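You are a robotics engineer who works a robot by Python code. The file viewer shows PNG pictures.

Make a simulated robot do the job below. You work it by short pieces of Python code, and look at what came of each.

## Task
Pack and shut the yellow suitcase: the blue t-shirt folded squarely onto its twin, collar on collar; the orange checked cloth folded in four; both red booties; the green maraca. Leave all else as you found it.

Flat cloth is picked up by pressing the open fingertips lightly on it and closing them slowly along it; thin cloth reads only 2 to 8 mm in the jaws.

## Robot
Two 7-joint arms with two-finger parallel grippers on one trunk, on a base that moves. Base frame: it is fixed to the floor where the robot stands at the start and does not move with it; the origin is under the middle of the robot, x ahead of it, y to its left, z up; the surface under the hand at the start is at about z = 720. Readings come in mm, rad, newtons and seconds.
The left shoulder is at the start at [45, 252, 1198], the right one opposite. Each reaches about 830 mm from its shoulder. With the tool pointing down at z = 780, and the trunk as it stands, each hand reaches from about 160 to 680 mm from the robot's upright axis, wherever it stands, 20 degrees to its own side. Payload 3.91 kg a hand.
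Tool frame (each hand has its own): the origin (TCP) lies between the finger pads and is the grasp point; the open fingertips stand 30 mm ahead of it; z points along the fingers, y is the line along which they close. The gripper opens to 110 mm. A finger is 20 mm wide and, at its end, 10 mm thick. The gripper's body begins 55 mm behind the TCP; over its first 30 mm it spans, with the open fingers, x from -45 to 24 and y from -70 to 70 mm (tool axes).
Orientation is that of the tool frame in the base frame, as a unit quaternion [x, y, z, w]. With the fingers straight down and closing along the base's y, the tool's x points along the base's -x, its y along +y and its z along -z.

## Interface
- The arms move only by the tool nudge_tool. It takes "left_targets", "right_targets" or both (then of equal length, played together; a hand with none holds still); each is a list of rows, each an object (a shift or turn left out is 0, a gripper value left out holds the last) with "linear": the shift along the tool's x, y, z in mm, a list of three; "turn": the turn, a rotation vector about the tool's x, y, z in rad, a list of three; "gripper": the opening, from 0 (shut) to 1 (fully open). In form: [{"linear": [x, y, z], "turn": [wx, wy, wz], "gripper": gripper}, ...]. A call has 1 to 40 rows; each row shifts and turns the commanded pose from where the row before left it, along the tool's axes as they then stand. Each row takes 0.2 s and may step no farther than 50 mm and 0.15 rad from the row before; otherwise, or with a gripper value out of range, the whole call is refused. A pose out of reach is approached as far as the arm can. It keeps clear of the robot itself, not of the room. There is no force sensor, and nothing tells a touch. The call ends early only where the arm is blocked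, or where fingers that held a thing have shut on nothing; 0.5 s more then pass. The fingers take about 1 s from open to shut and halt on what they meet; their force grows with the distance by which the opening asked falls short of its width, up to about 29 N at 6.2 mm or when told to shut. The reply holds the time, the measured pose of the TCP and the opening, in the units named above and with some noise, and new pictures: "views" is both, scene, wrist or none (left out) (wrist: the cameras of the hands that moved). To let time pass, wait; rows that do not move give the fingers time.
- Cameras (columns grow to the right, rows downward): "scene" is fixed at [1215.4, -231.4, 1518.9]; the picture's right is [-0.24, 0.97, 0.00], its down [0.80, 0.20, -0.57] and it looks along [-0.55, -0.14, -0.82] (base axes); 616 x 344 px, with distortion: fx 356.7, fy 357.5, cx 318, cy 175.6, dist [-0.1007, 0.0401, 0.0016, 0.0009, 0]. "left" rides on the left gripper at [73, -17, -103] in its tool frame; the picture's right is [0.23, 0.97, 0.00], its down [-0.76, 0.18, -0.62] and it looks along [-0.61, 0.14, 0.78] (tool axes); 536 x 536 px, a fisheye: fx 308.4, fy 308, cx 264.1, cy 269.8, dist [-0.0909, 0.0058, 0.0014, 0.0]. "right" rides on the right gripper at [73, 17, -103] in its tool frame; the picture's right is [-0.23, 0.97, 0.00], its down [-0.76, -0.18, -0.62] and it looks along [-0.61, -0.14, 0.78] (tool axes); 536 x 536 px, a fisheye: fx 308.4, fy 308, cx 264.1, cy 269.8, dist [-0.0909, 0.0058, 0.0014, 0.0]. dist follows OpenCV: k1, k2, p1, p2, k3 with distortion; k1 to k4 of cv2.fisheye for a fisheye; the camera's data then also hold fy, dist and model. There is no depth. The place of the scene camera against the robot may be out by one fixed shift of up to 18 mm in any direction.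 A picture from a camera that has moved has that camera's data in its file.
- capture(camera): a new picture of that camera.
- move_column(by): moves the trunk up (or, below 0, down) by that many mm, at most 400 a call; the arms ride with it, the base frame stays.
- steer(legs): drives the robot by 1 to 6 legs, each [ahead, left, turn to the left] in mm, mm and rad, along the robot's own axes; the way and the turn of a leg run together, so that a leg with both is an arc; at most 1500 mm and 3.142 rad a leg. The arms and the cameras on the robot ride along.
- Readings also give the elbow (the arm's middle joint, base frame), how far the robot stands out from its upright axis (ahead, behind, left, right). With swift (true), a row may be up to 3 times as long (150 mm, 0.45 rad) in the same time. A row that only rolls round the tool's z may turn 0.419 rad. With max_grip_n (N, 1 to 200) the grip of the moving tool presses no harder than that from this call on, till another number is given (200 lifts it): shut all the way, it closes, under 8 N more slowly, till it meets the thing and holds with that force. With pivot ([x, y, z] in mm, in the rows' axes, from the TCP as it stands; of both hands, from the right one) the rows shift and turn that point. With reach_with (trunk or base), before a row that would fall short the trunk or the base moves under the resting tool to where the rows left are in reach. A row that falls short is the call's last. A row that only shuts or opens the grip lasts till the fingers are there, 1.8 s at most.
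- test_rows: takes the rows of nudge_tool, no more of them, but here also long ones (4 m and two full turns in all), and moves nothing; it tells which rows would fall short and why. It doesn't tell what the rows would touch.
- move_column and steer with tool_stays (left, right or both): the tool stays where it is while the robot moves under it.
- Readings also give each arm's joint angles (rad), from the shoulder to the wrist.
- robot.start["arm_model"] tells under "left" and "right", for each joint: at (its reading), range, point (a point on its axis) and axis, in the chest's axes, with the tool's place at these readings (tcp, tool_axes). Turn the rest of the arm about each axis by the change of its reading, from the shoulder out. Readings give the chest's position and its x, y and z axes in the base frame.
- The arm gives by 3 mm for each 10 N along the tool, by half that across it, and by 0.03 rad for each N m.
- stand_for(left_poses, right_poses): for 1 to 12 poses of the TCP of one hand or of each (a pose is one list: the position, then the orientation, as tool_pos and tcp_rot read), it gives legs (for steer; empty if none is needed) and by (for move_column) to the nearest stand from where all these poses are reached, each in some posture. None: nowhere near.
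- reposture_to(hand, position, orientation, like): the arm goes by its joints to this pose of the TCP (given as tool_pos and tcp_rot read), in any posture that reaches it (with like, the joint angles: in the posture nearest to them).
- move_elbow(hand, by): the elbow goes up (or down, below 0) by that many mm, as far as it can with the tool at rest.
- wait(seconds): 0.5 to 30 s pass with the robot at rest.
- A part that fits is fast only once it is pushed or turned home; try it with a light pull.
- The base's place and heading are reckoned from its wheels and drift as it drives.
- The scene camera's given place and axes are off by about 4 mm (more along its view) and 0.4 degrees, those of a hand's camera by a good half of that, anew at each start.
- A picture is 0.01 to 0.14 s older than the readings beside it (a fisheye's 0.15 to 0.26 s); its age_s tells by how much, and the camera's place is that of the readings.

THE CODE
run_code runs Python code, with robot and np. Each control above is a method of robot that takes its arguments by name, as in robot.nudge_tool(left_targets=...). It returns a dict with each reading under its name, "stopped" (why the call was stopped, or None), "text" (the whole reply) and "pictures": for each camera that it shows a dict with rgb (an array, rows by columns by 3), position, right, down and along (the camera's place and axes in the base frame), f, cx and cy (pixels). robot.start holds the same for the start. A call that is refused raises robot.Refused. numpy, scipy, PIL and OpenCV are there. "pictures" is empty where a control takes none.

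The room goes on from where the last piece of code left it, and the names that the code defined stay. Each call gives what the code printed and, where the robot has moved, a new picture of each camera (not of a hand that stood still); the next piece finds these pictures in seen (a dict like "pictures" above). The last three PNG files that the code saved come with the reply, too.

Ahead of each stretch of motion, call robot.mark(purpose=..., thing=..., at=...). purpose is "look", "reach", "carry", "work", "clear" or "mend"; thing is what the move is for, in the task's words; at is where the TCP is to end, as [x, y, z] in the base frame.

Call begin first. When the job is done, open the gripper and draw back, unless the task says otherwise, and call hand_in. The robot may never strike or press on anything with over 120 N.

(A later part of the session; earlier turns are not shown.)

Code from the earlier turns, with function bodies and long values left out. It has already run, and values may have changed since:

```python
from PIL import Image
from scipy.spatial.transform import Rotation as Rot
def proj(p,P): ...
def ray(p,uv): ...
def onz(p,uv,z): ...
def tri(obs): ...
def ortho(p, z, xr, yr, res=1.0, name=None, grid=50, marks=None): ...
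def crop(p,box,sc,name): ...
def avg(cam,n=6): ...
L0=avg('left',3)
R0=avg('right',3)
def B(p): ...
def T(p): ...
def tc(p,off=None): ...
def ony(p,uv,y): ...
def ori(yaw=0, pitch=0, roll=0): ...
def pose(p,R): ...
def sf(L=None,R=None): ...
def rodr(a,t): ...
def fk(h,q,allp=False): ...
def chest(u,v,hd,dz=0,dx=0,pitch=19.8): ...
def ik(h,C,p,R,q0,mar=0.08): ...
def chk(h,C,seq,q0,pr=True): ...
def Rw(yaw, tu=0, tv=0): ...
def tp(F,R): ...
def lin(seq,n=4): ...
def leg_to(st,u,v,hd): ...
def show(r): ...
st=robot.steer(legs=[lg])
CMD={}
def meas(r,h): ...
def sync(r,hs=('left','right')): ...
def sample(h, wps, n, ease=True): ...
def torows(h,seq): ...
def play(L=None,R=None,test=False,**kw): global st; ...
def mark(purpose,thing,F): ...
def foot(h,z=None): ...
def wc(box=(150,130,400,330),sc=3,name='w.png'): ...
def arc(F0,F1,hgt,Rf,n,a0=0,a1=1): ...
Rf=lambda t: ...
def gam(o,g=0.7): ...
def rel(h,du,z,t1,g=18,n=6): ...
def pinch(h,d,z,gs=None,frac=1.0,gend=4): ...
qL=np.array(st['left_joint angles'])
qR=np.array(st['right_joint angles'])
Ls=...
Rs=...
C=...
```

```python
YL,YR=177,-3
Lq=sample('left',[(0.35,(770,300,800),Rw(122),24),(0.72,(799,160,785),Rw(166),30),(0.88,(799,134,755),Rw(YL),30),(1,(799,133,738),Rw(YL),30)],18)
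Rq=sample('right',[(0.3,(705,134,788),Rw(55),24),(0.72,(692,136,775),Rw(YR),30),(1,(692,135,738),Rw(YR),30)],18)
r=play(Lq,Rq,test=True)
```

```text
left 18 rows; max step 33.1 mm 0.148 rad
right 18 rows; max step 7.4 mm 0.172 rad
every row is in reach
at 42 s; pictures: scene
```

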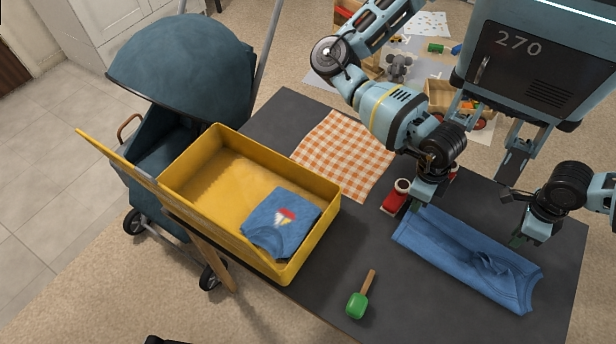

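```python
Lq=sample('left',[(0.35,(775,325,802),Rw(128),24),(0.66,(812,205,792),Rw(170),30),(0.87,(801,136,762),Rw(YL),30),(1,(799,133,740),Rw(YL),30)],21)
Rq=sample('right',[(0.3,(703,134,788),Rw(55),24),(0.72,(692,136,775),Rw(YR),30),(1,(692,135,740),Rw(YR),30)],21)
mark('reach','blue t-shirt',(799,133,722))
play(Lq,Rq)
L2=tc(avg('left',2)); R2=tc(avg('right',2))
a=ortho(L2,727,(660,860),(60,220),0.25,None,20,foot('left'))
b=ortho(R2,727,(640,840),(60,220),0.25,None,20,foot('right'))
Image.fromarray(gam(np.hstack([a,b]))).save('o2.png')
```

```text
stopped: None t 46.3
left tip [799.  132.7 739.8] open 28.4 z [-0.  0. -1.] q [ 1.59 -0.14 -1.91  1.09 -1.74  1.17  1.26] elb [ 701.  397. 1084.]
right tip [692.1 135.1 739.5] open 29.6 z [-0. -0. -1.] q [ 0.86  0.41 -1.13  1.92  0.65 -1.75  1.23] elb [ 559. -140.  930.]
base [351.1 219.9] -0.4 chest [ 375.7  221.2 1204.8] [550.0, 280.0, 310.0, 430.0]
   left meas-cmd [ 0.  -0.3 -0.2] deg [ 0.1  0.1 -0.1]
   right meas-cmd [ 0.1  0.1 -0.5] deg [-0.1  0.1  0. ]
at 46 s; pictures: scene, right, left, o2.png
```

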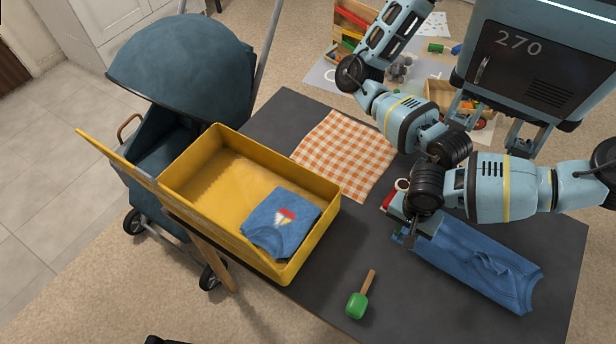

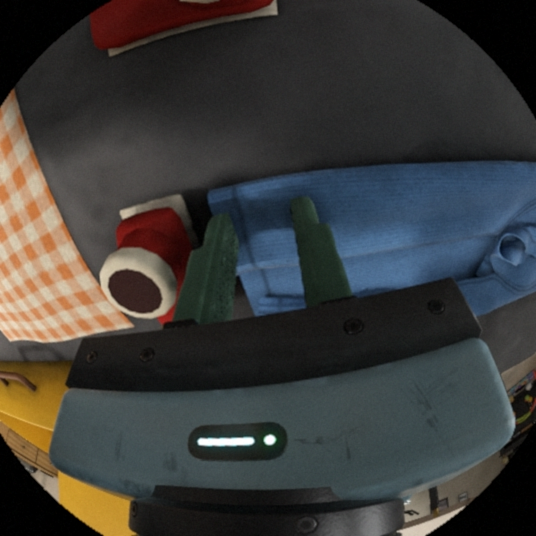

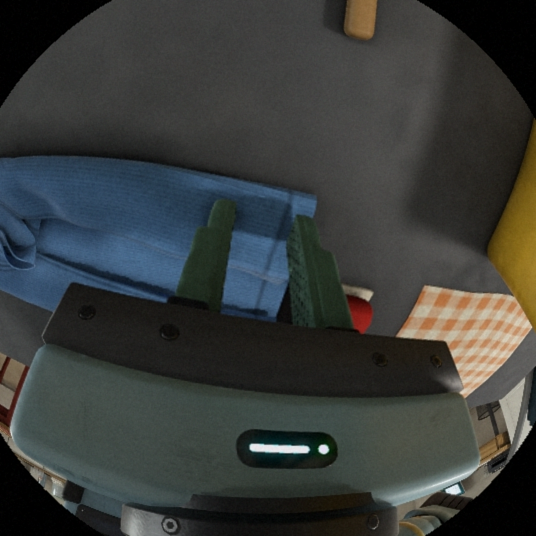

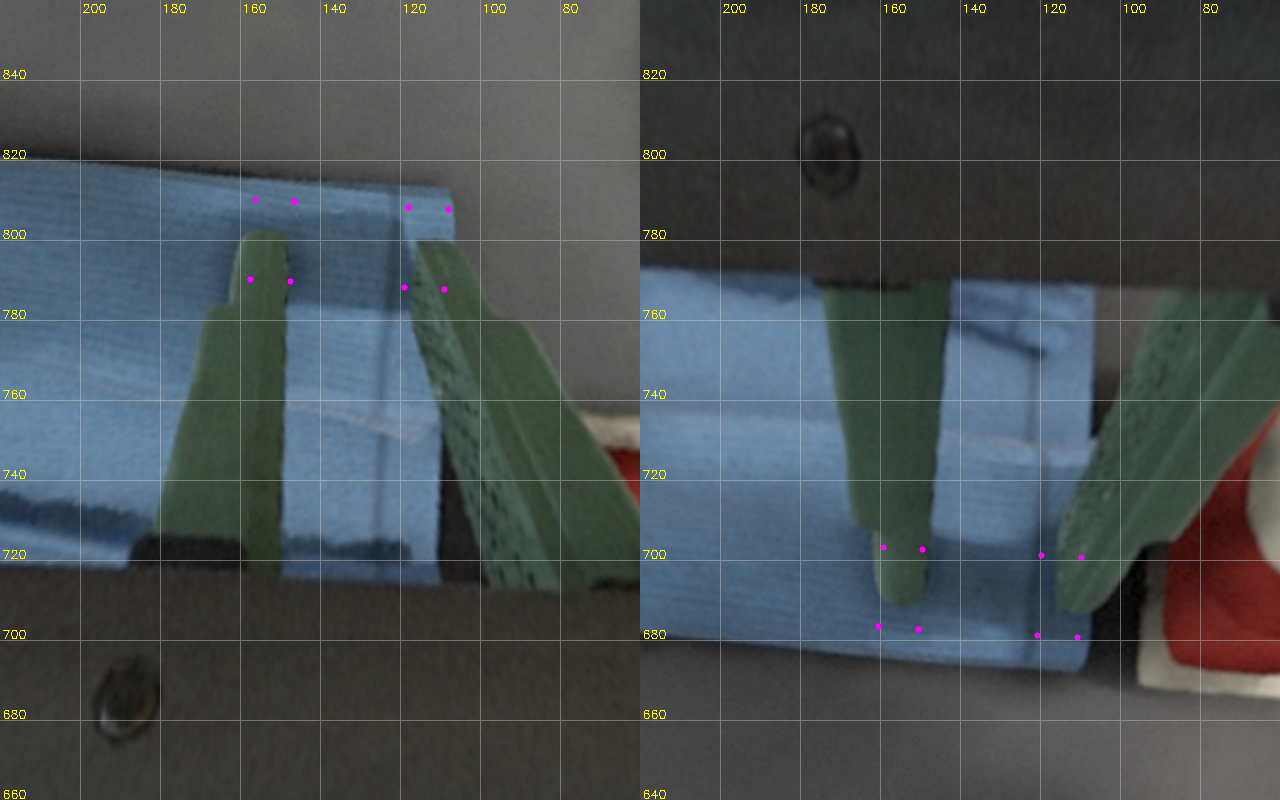

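```python
D=np.array([0.055,0.998,0])
play(sample('left',[(1,(798,133,721),Rw(YL),None)],4),sample('right',[(1,(692,134,720.5),Rw(YR),None)],4))
gs=[25,21,17,13,0]
mark('work','blue t-shirt',(798,141,722))
play(pinch('left',D,720.8,gs,frac=0.55,gend=6),pinch('right',D,720.3,gs,frac=0.55,gend=6))
wc((150,100,400,330),3)
```

```text
stopped: None t 47.4
left tip [799.1 133.1 724. ] open 28.4 z [-0.  0. -1.] q [ 1.55 -0.15 -1.92  1.03 -1.75  1.15  1.24] elb [ 696.  392. 1075.]
right tip [692.5 135.  724.3] open 29.6 z [ 0. -0. -1.] q [ 0.86  0.42 -1.15  1.88  0.64 -1.7   1.23] elb [ 557. -142.  930.]
base [351.1 219.9] -0.4 chest [ 374.4  221.6 1205.2] [550.0, 280.0, 320.0, 430.0]
   left meas-cmd [1.1 0.1 3. ] deg [ 0.1  0.  -0.1]
   right meas-cmd [0.5 1.  3.8] deg [-0.1 -0.1  0.1]
stopped: None t 53.7
left tip [799.  139.1 724. ] open 4.1 z [-0.  0. -1.] q [ 1.56 -0.13 -1.92  1.06 -1.75  1.15  1.25] elb [ 699.  398. 1075.]
right tip [693.  141.  724.4] open 5.5 z [ 0.01 -0.   -1.  ] q [ 0.86  0.4  -1.15  1.87  0.62 -1.7   1.23] elb [ 558. -136.  928.]
base [351.1 219.9] -0.4 chest [ 374.8  221.4 1204.9] [550.0, 280.0, 310.0, 420.0]
   left meas-cmd [ 0.6 -0.5  3.2] deg [ 0.2  0.  -0.2]
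   right meas-cmd [0.6 0.4 4.1] deg [-0.2 -0.5  0. ]
at 54 s; pictures: scene, right, left, w.png
```

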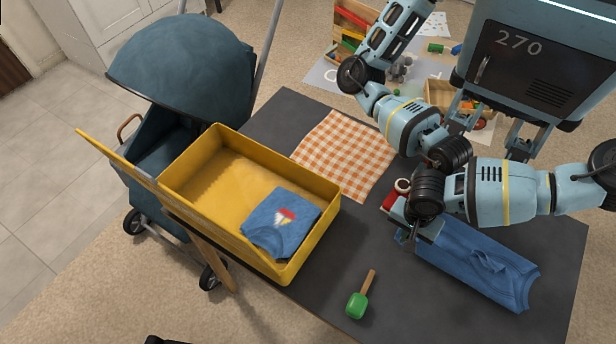

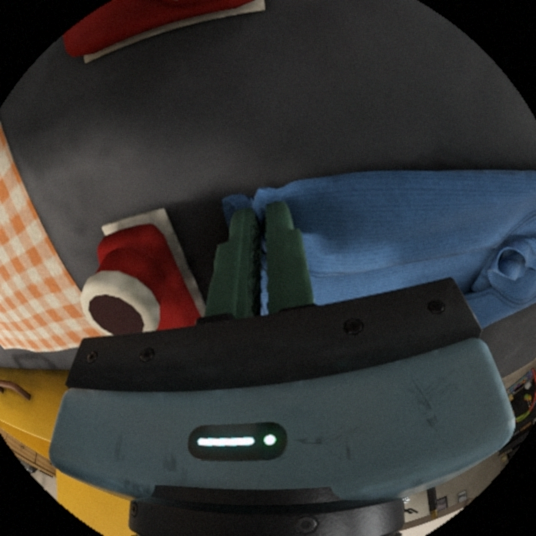

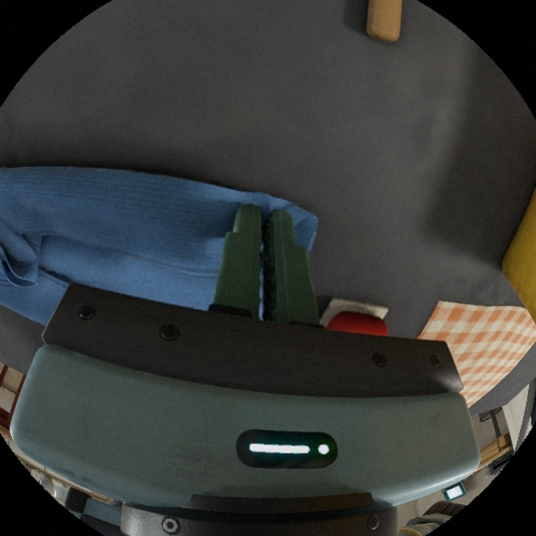

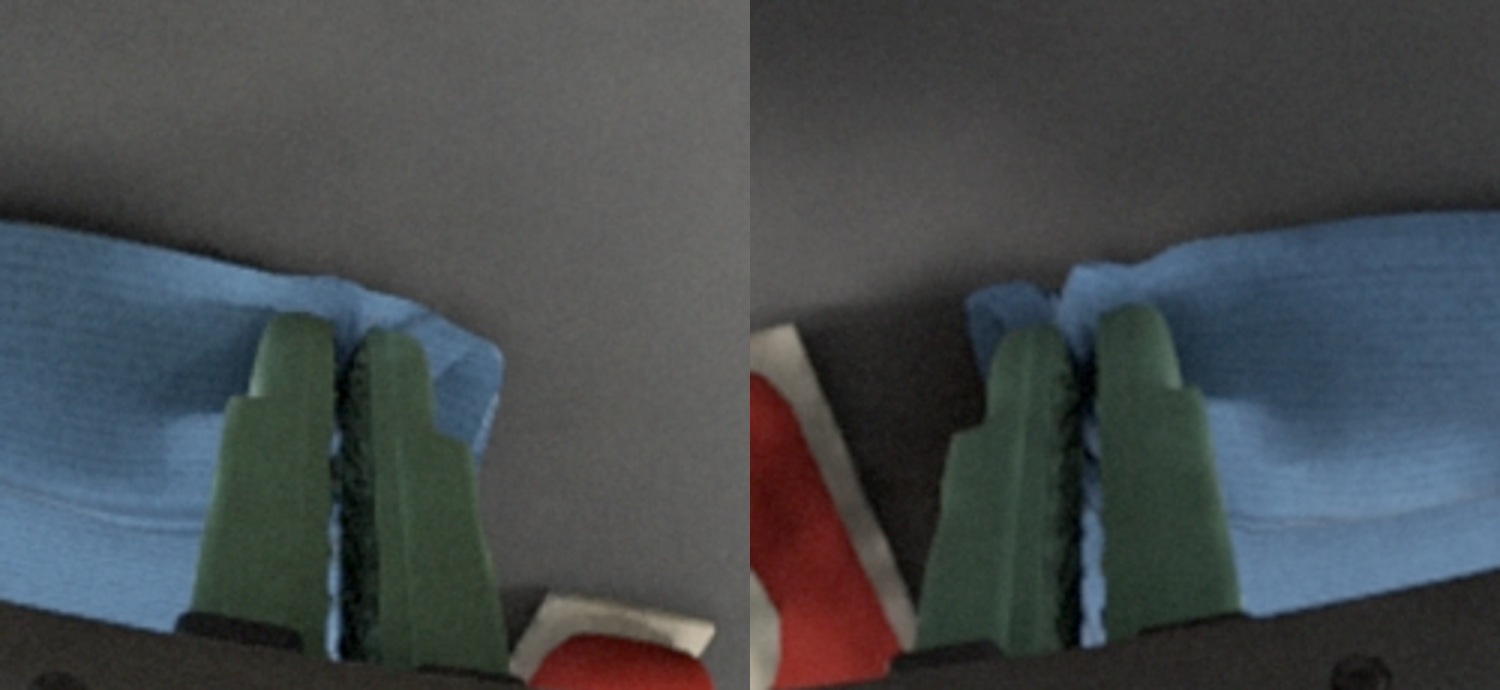

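```python
mark('work','blue t-shirt',(814,398,750))
Lq=sample('left',[(0.4,(799,150,757),Rw(YL,0,-3),None),(1,(802,195,800),Rw(YL,0,-9),None)],8)
Rq=sample('right',[(0.4,(693,152,757),Rw(YR,0,-3),None),(1,(696,199,800),Rw(YR,0,-9),None)],8)
play(Lq,Rq)
S2=tc(avg('scene',4))
Image.fromarray(gam(ortho(S2,728,(640,920),(80,480),0.4,None,20))).save('o.png'); wc((20,100,516,330),2)
```

```text
stopped: None t 55.8
left tip [802.7 194.7 800.3] open 2.3 z [ 0.   -0.16 -0.99] q [ 1.72  0.2  -1.86  1.52 -1.73  1.08  1.32] elb [ 720.  508. 1124.]
right tip [696.3 199.3 799.9] open 4.9 z [-0.   -0.15 -0.99] q [ 1.19  0.2  -1.38  1.82  0.87 -1.9   1.52] elb [645. -69. 982.]
base [351.1 219.9] -0.4 chest [ 375.6  221.3 1204.7] [560.0, 280.0, 360.0, 340.0]
   left meas-cmd [ 0.7 -0.3  0.3] deg [-0.  -0.2 -0.1]
   right meas-cmd [ 0.3  0.3 -0.1] deg [ 0.2  0.1 -0.1]
at 56 s; pictures: scene, right, left, o.png, w.png
```

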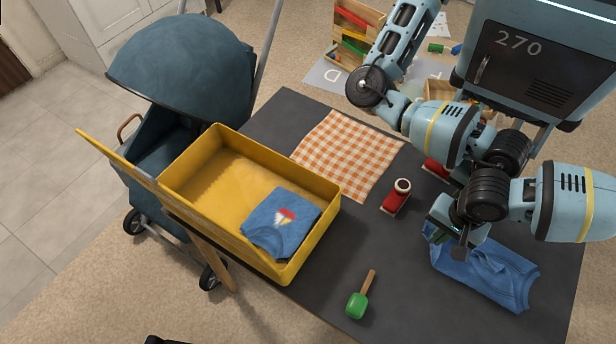

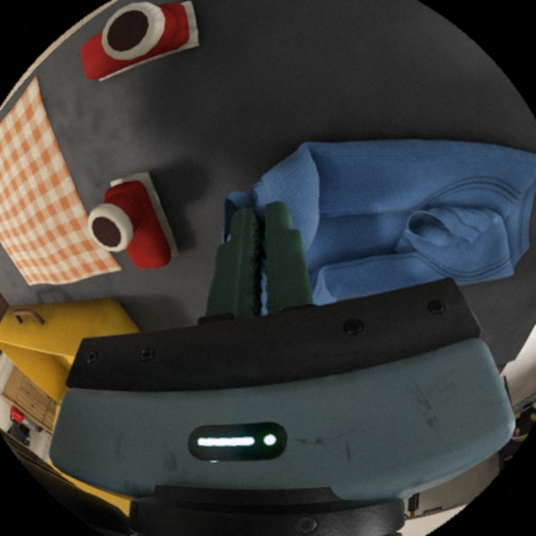

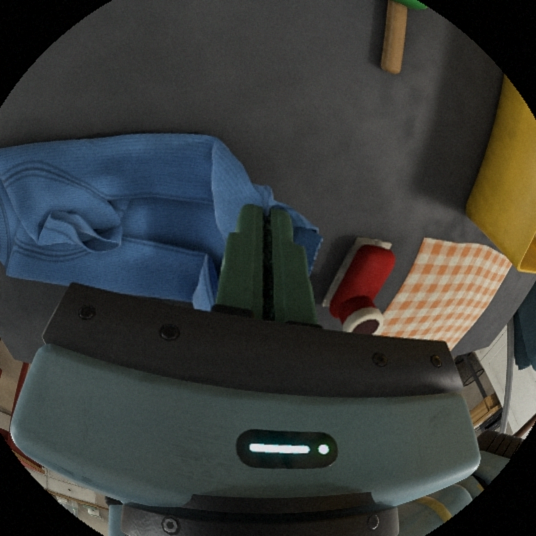

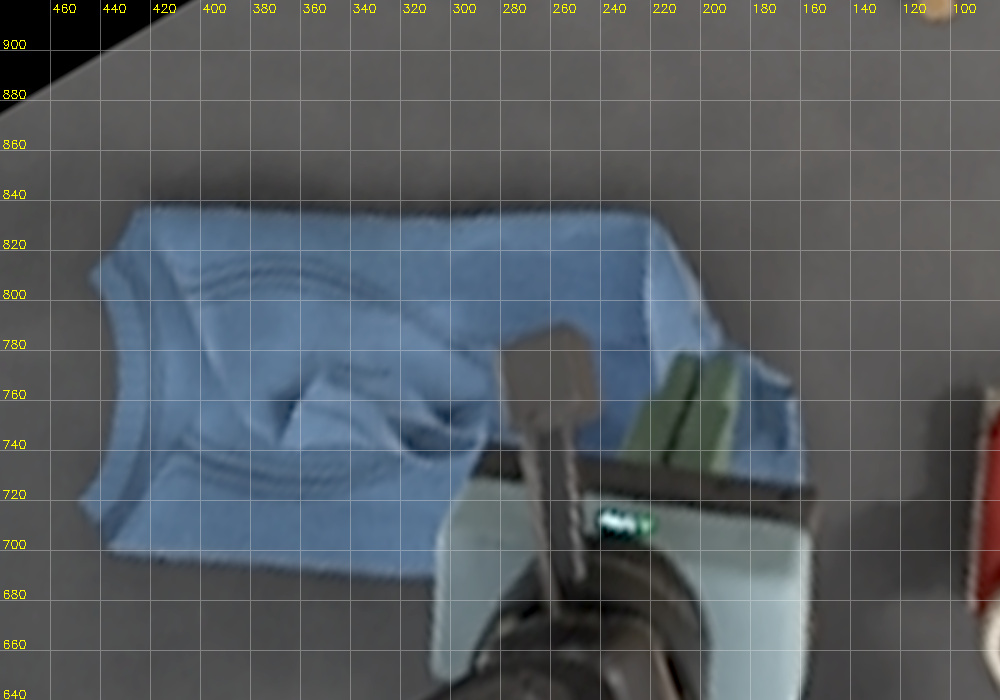

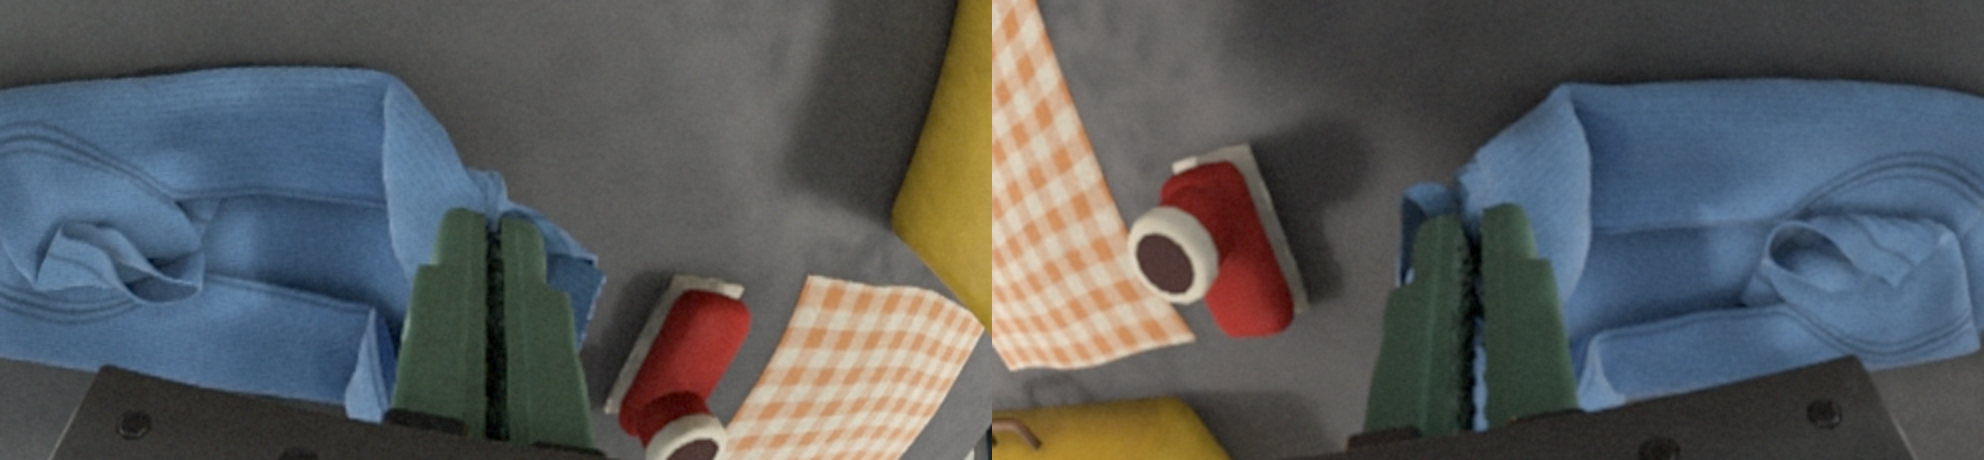

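```python
def drive(legs,**kw):
    global st
    x0,y0,h0=st['robot x, y, heading']
    r=robot.steer(legs=legs,**kw); st=r; show(r)
    x1,y1,h1=r['robot x, y, heading']
    Rz=Rot.from_euler('z',h1-h0).as_matrix()
    for h in CMD:
        if kw.get('tool_stays') in(h,'both'): continue
        F=Rz@(CMD[h][0]-T([x0,y0,0]))+T([x1,y1,0]); CMD[h]=[F,Rz@CMD[h][1],CMD[h][2]]
        Fm,Rm=meas(r,h); print('  ',h,'meas-cmd',Fm-F)
    return r
drive([[7.,120.,0.]])
S2=tc(avg('scene',4))
Image.fromarray(gam(ortho(S2,728,(640,920),(120,520),0.4,None,20))).save('o.png'); wc((20,100,516,330),2)
```

```text
stopped: stopped in leg 1: the robot was blocked (the scanner: something stands in the base's way); the commanded pose is now the measured one t 59.3
left tip [805.2 233.  799.9] open 2.3 z [ 0.   -0.16 -0.99] q [ 1.72  0.2  -1.86  1.52 -1.73  1.08  1.32] elb [ 724.  546. 1124.]
right tip [698.7 237.6 799.6] open 4.9 z [-0.   -0.15 -0.99] q [ 1.19  0.2  -1.38  1.82  0.87 -1.9   1.52] elb [647. -31. 981.]
base [351.9 256.8] -0.6 chest [ 378.3  259.4 1204.9] [560.0, 280.0, 360.0, 340.0]
   left meas-cmd [ 2.5  2.5 -0.1]
   right meas-cmd [ 2.1  2.8 -0.4]
at 59 s; pictures: scene, right, left, o.png, w.png
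```

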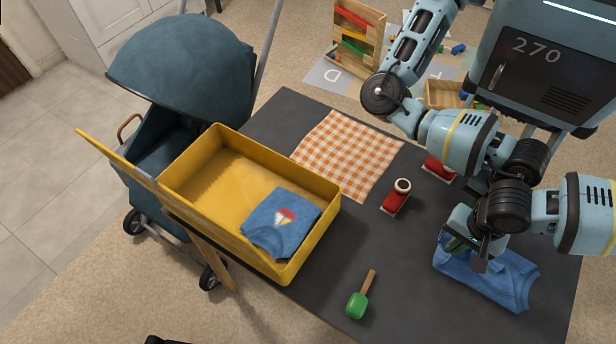

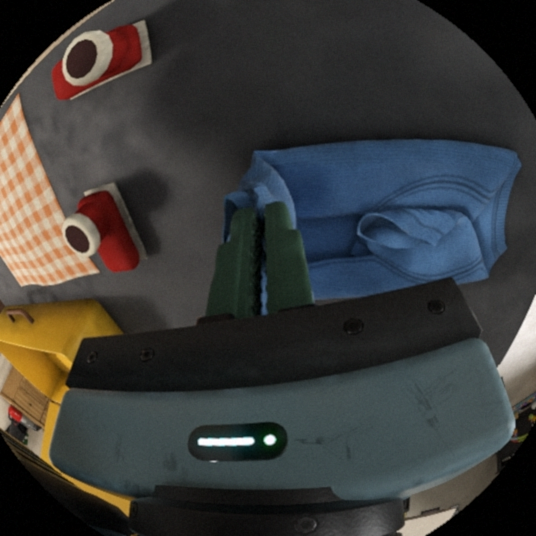

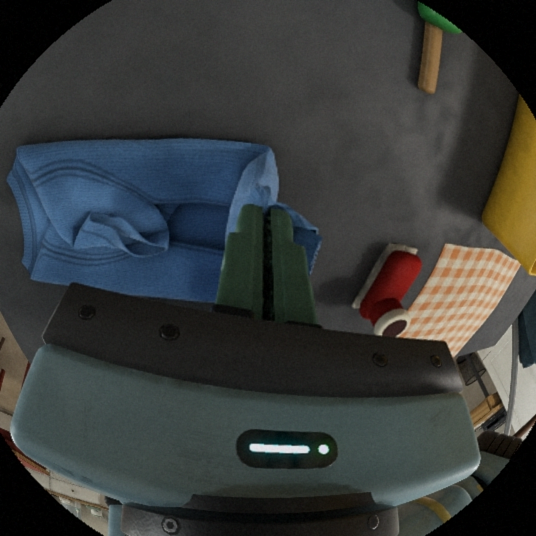

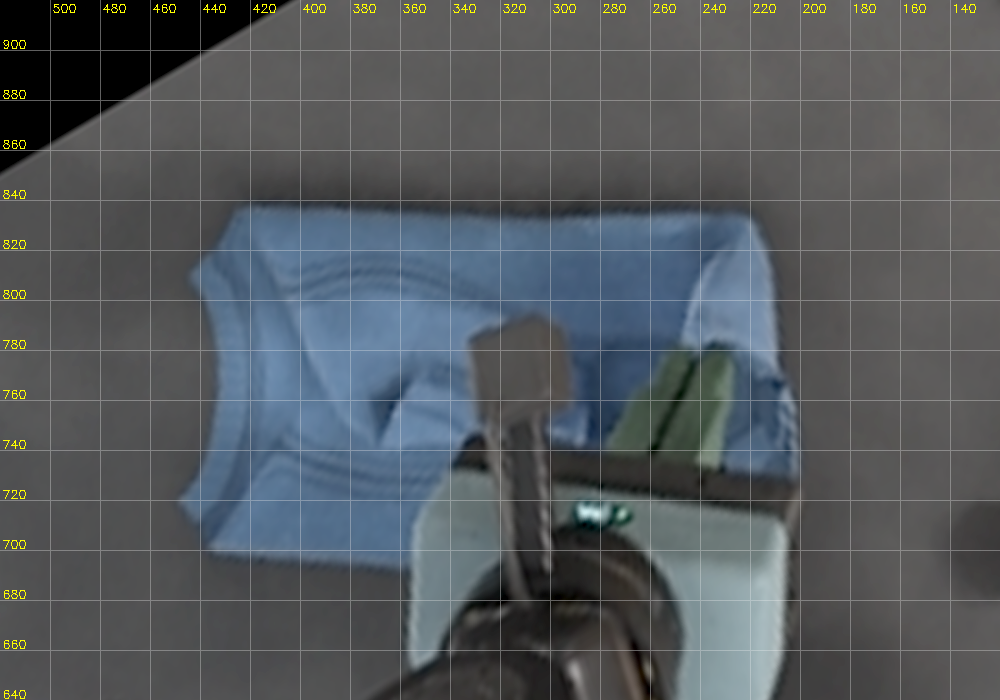

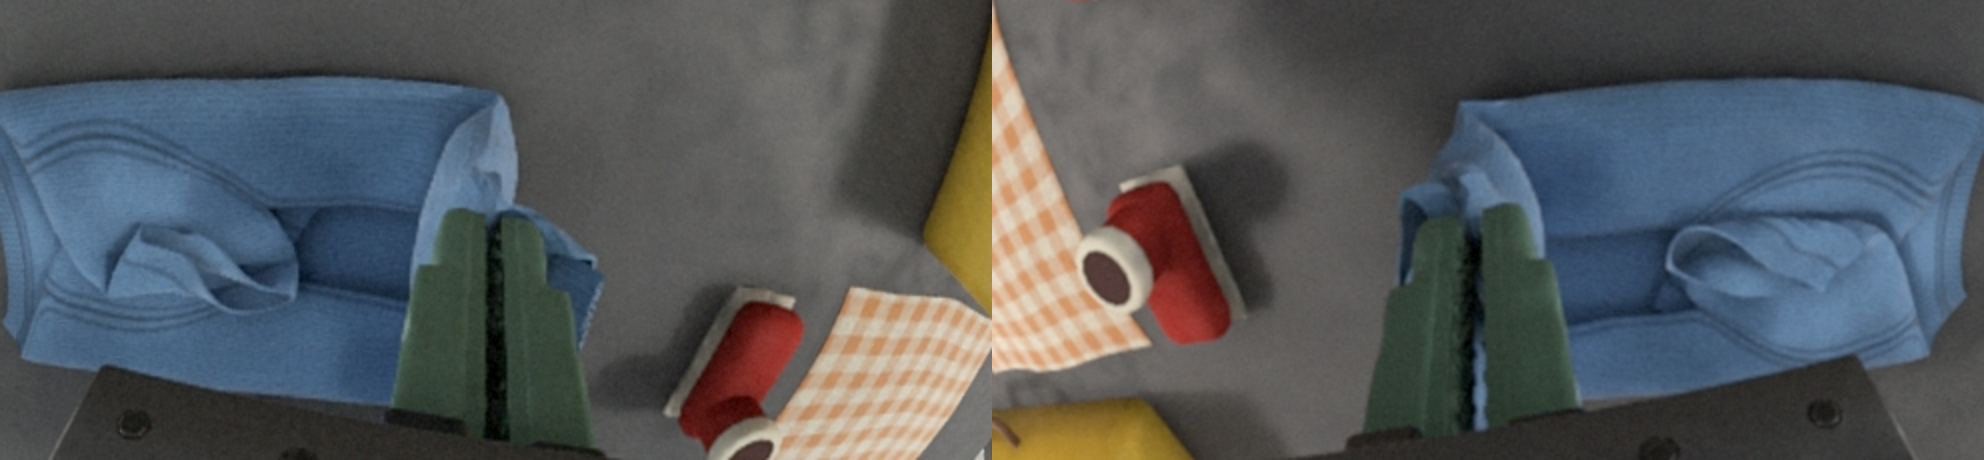

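```python
print('left leg foot',onz(tc(L0),(330,190),0),'right leg foot',onz(tc(R0),(218,103),0))
sync(st)
qL=np.array(st['left_joint angles']);qR=np.array(st['right_joint angles'])
for (u,v,hd) in((352,257,-0.6),(352,257,8),(352,257,14),(352,257,20)):
    C=chest(u,v,hd); out=[]
    for t in(-10,-20,-30):
        out.append(round(chk('right',C,[tp((700,270,830),Rw(-3,0,t/2)),tp((708,392,750),Rw(-3,0,t)),tp((711,435,750),Rw(-3,0,t/3))],qR,False),1))
    print((u,v,hd),[float(o) for o in out],'left',round(chk('left',C,[tp((805,233,800),Rw(177,0,-9))]+Ls[2:],qL,False),1))
for t in(-8,-15,-22):
    Lq=sample('left',[(0.5,(809,320,800),Rw(YL,0,(t-9)/2),None),(1,(813,388,750),Rw(YL,0,t),None)],10)
    Rq=sample('right',[(0.5,(703,325,800),Rw(YR,0,(t-9)/2),None),(1,(707,394,750),Rw(YR,0,t),None)],10)
    play(Lq,Rq,test=True)
```

```text
left leg foot [531.7 496.1   0. ] right leg foot [ 535.1 -401.8    0. ]
(352, 257, -0.6) [14.6, 33.9, 69.4] left 0.0
(352, 257, 8) [0.0, 0.0, 26.0] left 0.0
(352, 257, 14) [0.0, 0.0, 0.0] left 0.0
(352, 257, 20) [0.0, 0.0, 0.0] left 0.0
left 10 rows; max step 20.2 mm 0.002 rad
right 10 rows; max step 20.4 mm 0.002 rad
every row is in reach
left 10 rows; max step 20.7 mm 0.013 rad
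right 10 rows; max step 20.8 mm 0.014 rad
right hand would fall short: row 9, 10 (row 9: the arm would meet the robot's body; short by 11.0 mm and 0.0 rad; no clear posture reaches the last pose from here; it does with the base 71.0 mm ahead and 71.0 to the left; it does with the tool turned by [0.244, -0.087, 0.0] rad about the base axes; with reach_with the robot looks for a place from which the rows are in reach)
left 10 rows; max step 21.1 mm 0.029 rad
right 10 rows; max step 21.2 mm 0.030 rad
right hand would fall short: row 8, 9, 10 (row 8: the arm would meet the robot's body; short by 16.0 mm and 0.017 rad; no clear posture reaches the last pose from here; it does with the base 71.0 mm ahead and 71.0 to the left; it does with the tool turned by [0.244, -0.087, 0.0] rad about the base axes; with reach_with the robot looks for a place from which the rows are in reach)
at 59 s; pictures: scene
```

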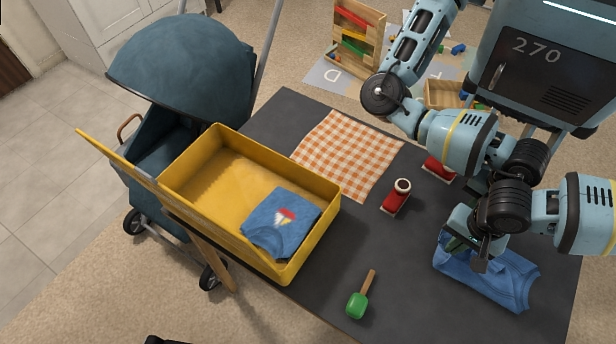

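```python
mark('work','blue t-shirt',(813,388,750))
drive([[0.,0.,0.28]],tool_stays='both')
sync(st)
for t in(-30,-22):
    Lq=sample('left',[(0.5,(809,320,800),Rw(YL,0,(t-9)/2),None),(1,(813,388,750),Rw(YL,0,t),None)],10)
    Rq=sample('right',[(0.5,(703,325,800),Rw(YR,0,(t-9)/2),None),(1,(707,394,750),Rw(YR,0,t),None)],10)
    play(Lq,Rq,test=True)
S2=tc(avg('scene',4)); L2=tc(avg('left',2)); R2=tc(avg('right',2))
a=ortho(L2,727,(660,860),(180,480),0.4,None,20)
b=ortho(R2,727,(660,860),(180,480),0.4,None,20)
Image.fromarray(gam(np.hstack([a,b]))).save('o2.png')
```

```text
stopped: None t 62.4
left tip [804.9 234.6 800.1] open 2.3 z [ 0.01 -0.16 -0.99] q [ 1.66 -0.16 -1.82  1.18 -1.66  1.14  1.04] elb [ 649.  521. 1109.]
right tip [698.9 238.3 799.4] open 4.9 z [ 0.   -0.15 -0.99] q [ 1.08  0.47 -1.26  2.05  0.87 -1.93  1.71] elb [704. -34. 974.]
base [349.  256.1] 15.7 chest [ 377.3  266.6 1204.8] [540.0, 280.0, 320.0, 440.0]
left 10 rows; max step 21.3 mm 0.047 rad
right 10 rows; max step 21.6 mm 0.048 rad
right hand would fall short: row 8, 9 (row 8: the arm would meet the other arm; short by 18.0 mm and 0.035 rad; another posture of the arm reaches the last pose; with reach_with the robot looks for a place from which the rows are in reach)
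left 10 rows; max step 20.8 mm 0.029 rad
right 10 rows; max step 21.2 mm 0.030 rad
left hand would fall short: row 10 (row 10: the arm would meet the other arm; short by 9.0 mm and 0.017 rad; another posture of the arm reaches the last pose; with reach_with the robot looks for a place from which the rows are in reach)
at 62 s; pictures: scene, o2.png
```

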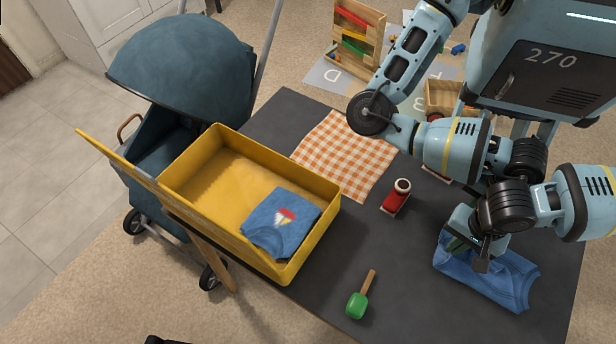

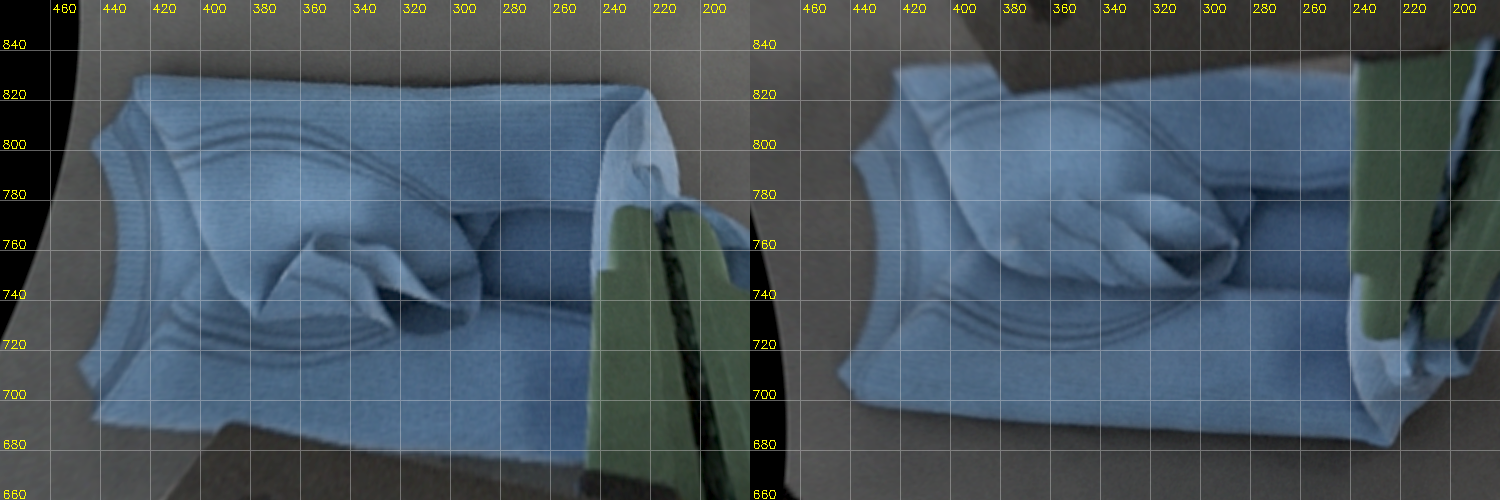

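```python
def fold3(o,t):
    Lq=sample('left',[(0.25,(806,262,832),Rw(YL,-o*0.6,-12),None),(0.6,(810,330,820),Rw(YL,-o,(t-12)/2),None),(0.82,(812,367,785),Rw(YL,-o,t+3),None),(1,(813,381,752),Rw(YL,-o,t),None)],15)
    Rq=sample('right',[(0.25,(700,266,832),Rw(YR,o*0.6,-12),None),(0.6,(704,334,820),Rw(YR,o,(t-12)/2),None),(0.82,(706,372,785),Rw(YR,o,t+3),None),(1,(707,386,752),Rw(YR,o,t),None)],15)
    return Lq,Rq
for o,t in((7,-30),(10,-28)):
    Lq,Rq=fold3(o,t)
    Lq+=[((813+0.055*d,381+d,z),Rw(YL,-o,tt),None) for d,z,tt in[(12,746,-24),(26,742,-18),(42,741,-12),(56,750,-8)]]
    Rq+=[((707+0.055*d,386+d,z),Rw(YR,o,tt),None) for d,z,tt in[(12,746,-24),(26,742,-18),(42,741,-12),(56,750,-8)]]
    play(Lq,Rq,test=True)
```

```text
left 19 rows; max step 20.5 mm 0.105 rad
right 19 rows; max step 20.8 mm 0.105 rad
every row is in reach
left 19 rows; max step 20.3 mm 0.105 rad
right 19 rows; max step 20.6 mm 0.105 rad
every row is in reach
at 62 s; pictures: scene
```

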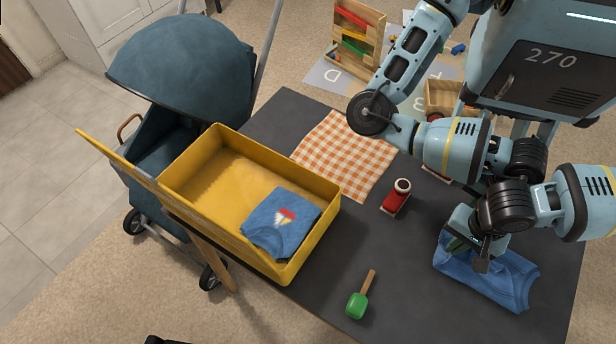

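```python
Lq,Rq=fold3(7,-30)
play(Lq,Rq)
S2=tc(avg('scene',4)); L2=tc(avg('left',2)); R2=tc(avg('right',2))
a=ortho(L2,735,(660,860),(200,480),0.4,None,20)
b=ortho(R2,735,(660,860),(200,480),0.4,None,20)
Image.fromarray(gam(np.hstack([a,b]))).save('o2.png')
Image.fromarray(gam(ortho(S2,735,(640,900),(180,520),0.4,None,20))).save('o.png')
```

```text
stopped: None t 65.8
left tip [813.1 381.5 751.9] open 2.3 z [-0.1  -0.5  -0.86] q [ 1.45  0.26 -1.62  1.14 -1.37  1.05  0.42] elb [ 594.  649. 1050.]
right tip [707.  386.3 752.5] open 4.6 z [ 0.11 -0.5  -0.86] q [ 1.45 -0.24 -1.84  1.11  1.2  -1.78  1.83] elb [ 705.  208. 1050.]
base [349.  256.1] 15.7 chest [ 377.   266.7 1205.2] [610.0, 280.0, 380.0, 320.0]
   left meas-cmd [ 0.1  0.5 -0.1] deg [ 0.1 -0.1 -0.1]
   right meas-cmd [0.  0.3 0.5] deg [ 0.1 -0.1  0. ]
at 66 s; pictures: scene, right, left, o2.png, o.png
```

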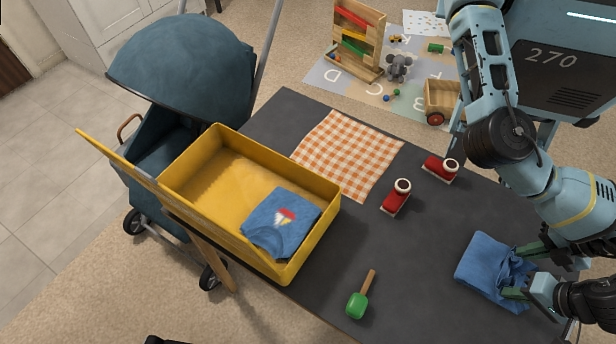

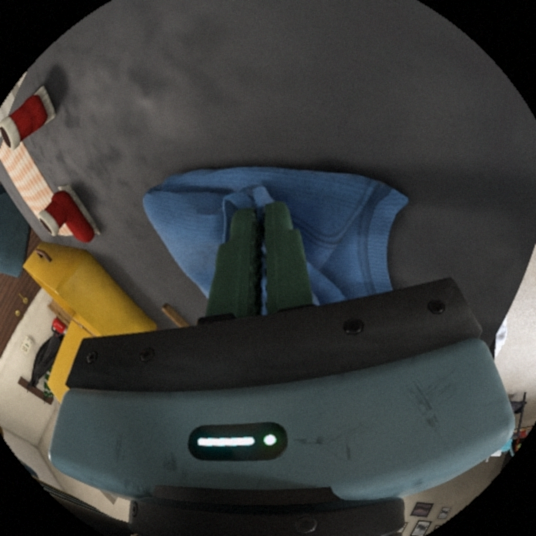

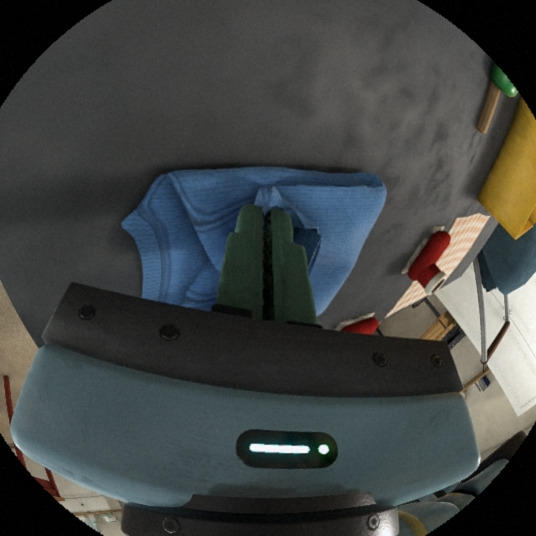

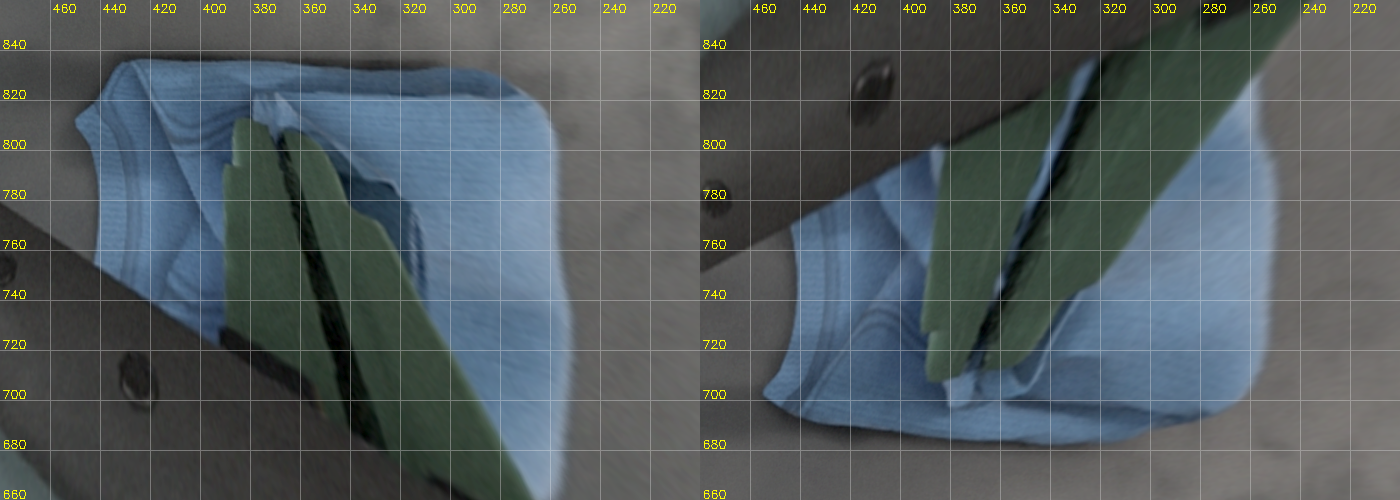

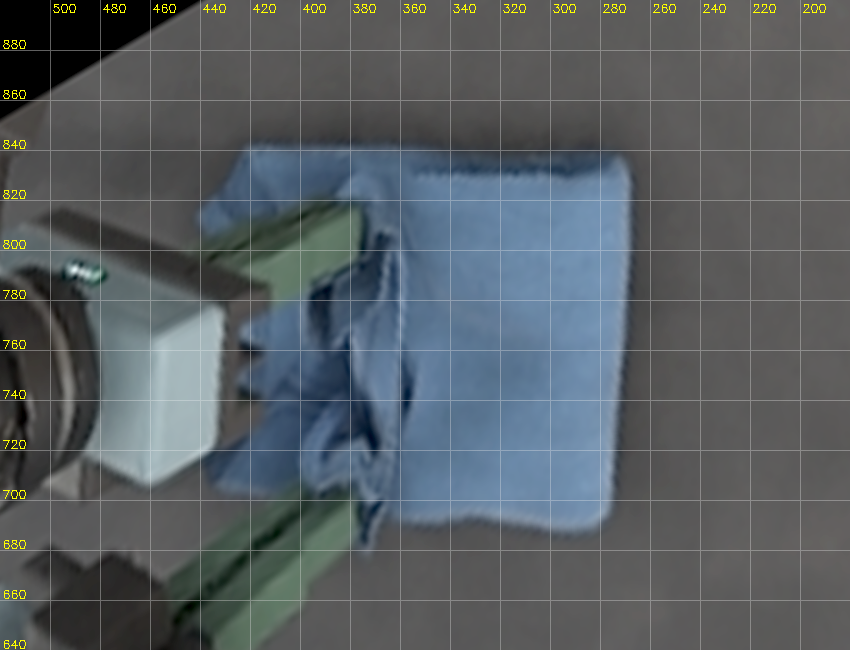

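```python
S2=tc(avg('scene',8))
im=Image.fromarray(gam(S2['rgb'])).crop((440,215,570,325)).resize((1300,1100),Image.BICUBIC); im.save('c.png')
wc((130,130,400,340),3)
```

```text
at 66 s; pictures: c.png, w.png
```

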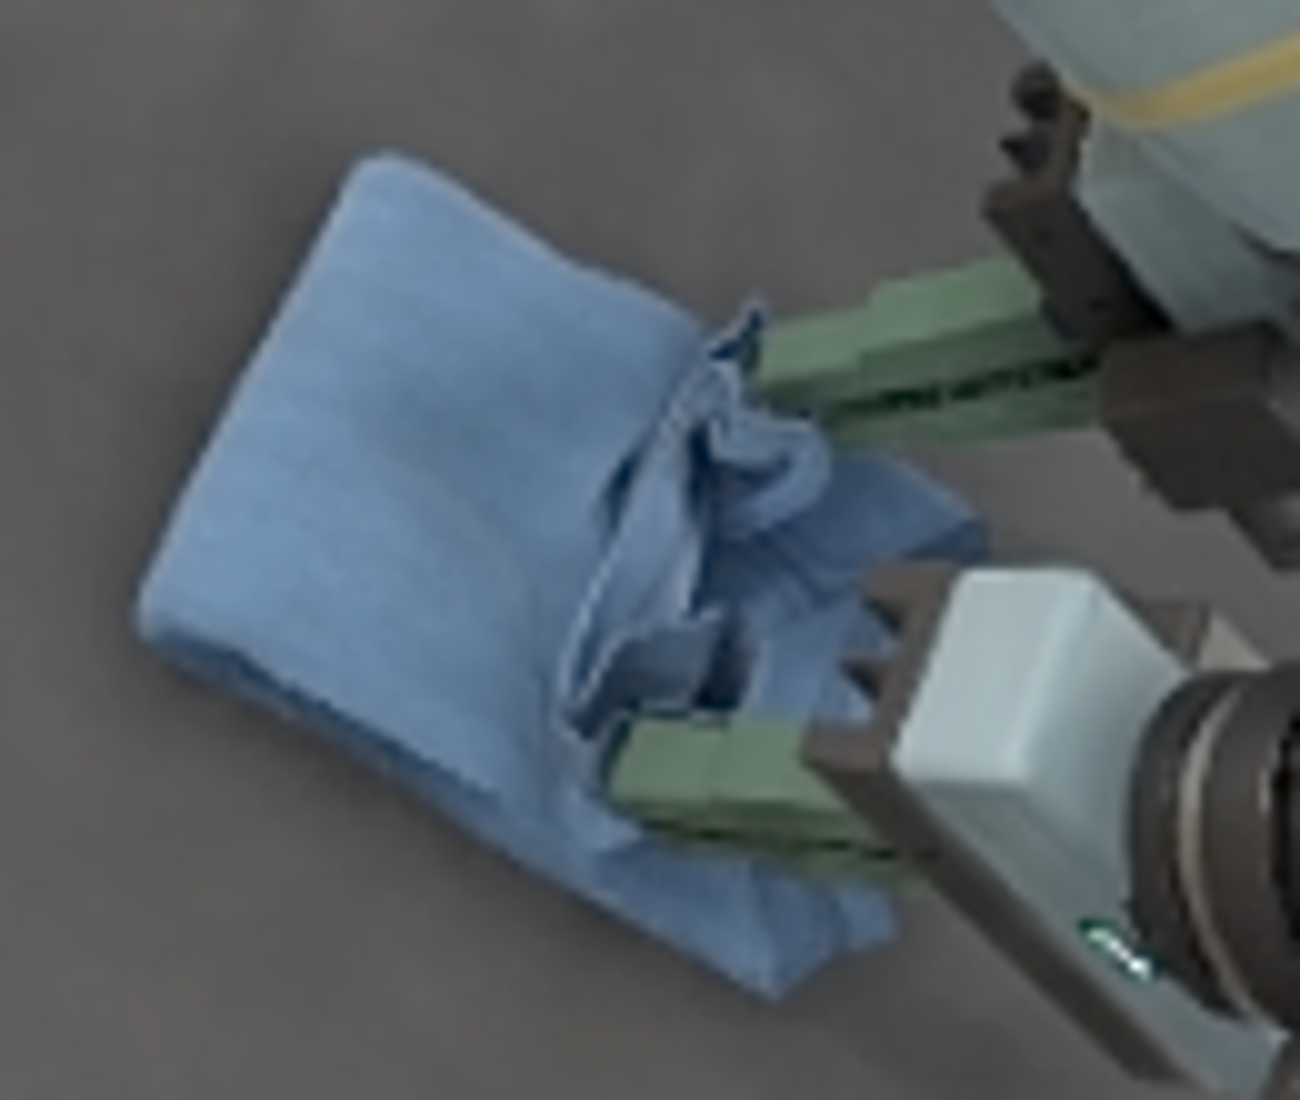

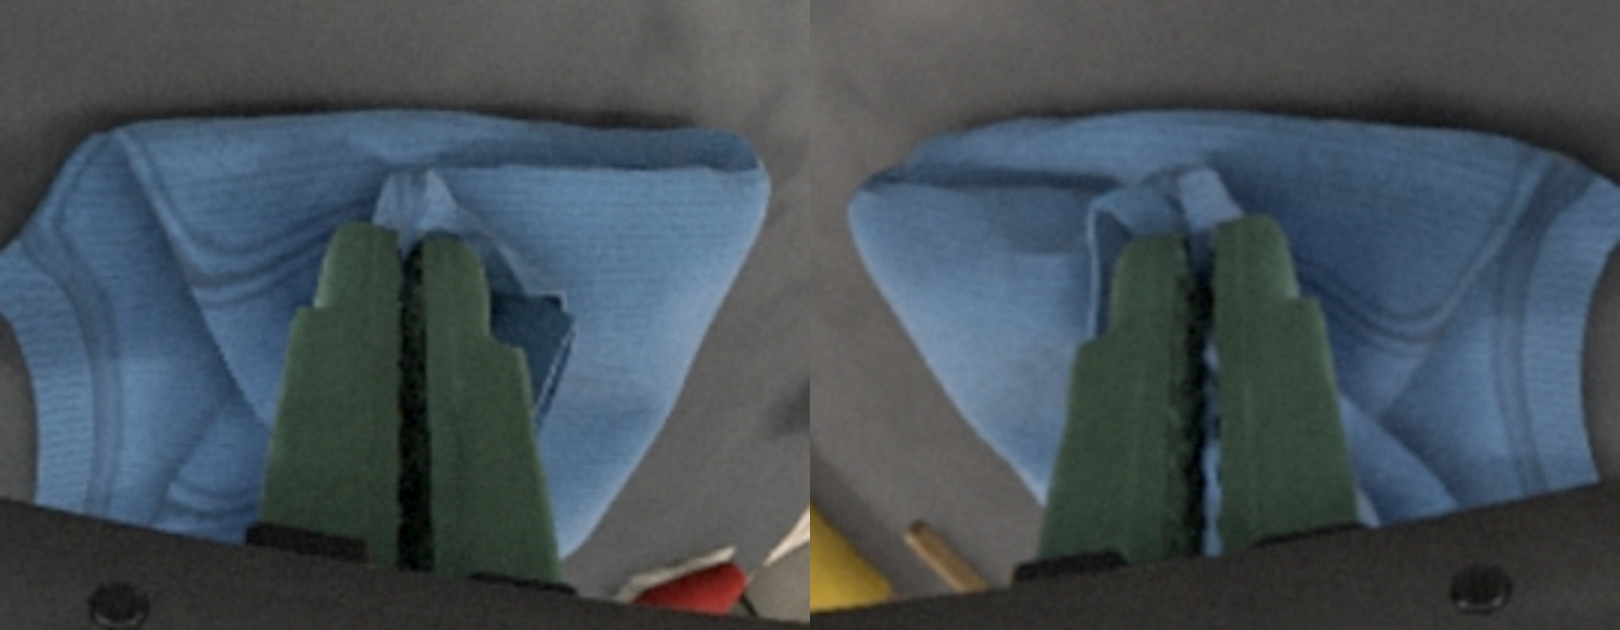

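```python
o=7
mark('clear','blue t-shirt',(816,437,775))
Lq=[((813,384,749),Rw(YL,-o,-32),None),((813,385,748),Rw(YL,-o,-32),20),((813,385,748),Rw(YL,-o,-31),None)]+[((813+0.055*d,385+d,z),Rw(YL,-o,tt),None) for d,z,tt in[(8,745,-27),(20,741,-22),(34,739,-16),(46,745,-11),(50,762,-7),(45,785,-3)]]
Rq=[((707,389,749),Rw(YR,o,-32),None),((707,390,748),Rw(YR,o,-32),20),((707,390,748),Rw(YR,o,-31),None)]+[((707+0.055*d,390+d,z),Rw(YR,o,tt),None) for d,z,tt in[(8,745,-27),(20,741,-22),(34,739,-16),(46,745,-11),(50,762,-7),(45,785,-3)]]
r=play(Lq,Rq,test=True)
if 'every row' in r['text']:
    play(Lq,Rq)
    S2=tc(avg('scene',6)); L2=tc(avg('left',2)); R2=tc(avg('right',2))
    a=ortho(L2,738,(660,860),(220,480),0.33,None,20)
    b=ortho(R2,738,(660,860),(220,480),0.33,None,20)
    Image.fromarray(gam(np.hstack([a,b]))).save('o2.png')
    Image.fromarray(gam(S2['rgb'])).crop((440,215,570,325)).resize((1040,880),Image.BICUBIC).save('c.png')
```

```text
left 9 rows; max step 24.2 mm 0.105 rad
right 9 rows; max step 24.2 mm 0.105 rad
every row is in reach
stopped: None t 68.2
left tip [815.6 430.1 784.5] open 20.3 z [-0.12 -0.05 -0.99] q [ 1.67  0.19 -1.81  1.24 -1.59  1.28  0.74] elb [ 626.  634. 1110.]
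right tip [709.4 434.9 785.2] open 19.7 z [ 0.13 -0.05 -0.99] q [ 1.51 -0.03 -1.73  1.5   1.07 -1.5   1.94] elb [ 744.  150. 1063.]
base [349.  256.1] 15.7 chest [ 377.2  266.4 1204.6] [610.0, 280.0, 360.0, 310.0]
   left meas-cmd [ 0.1  0.1 -0.5] deg [ 0.2 -0.1 -0.1]
   right meas-cmd [-0.1 -0.1  0.2] deg [ 0.  -0.2  0. ]
at 68 s; pictures: scene, right, left, o2.png, c.png
```

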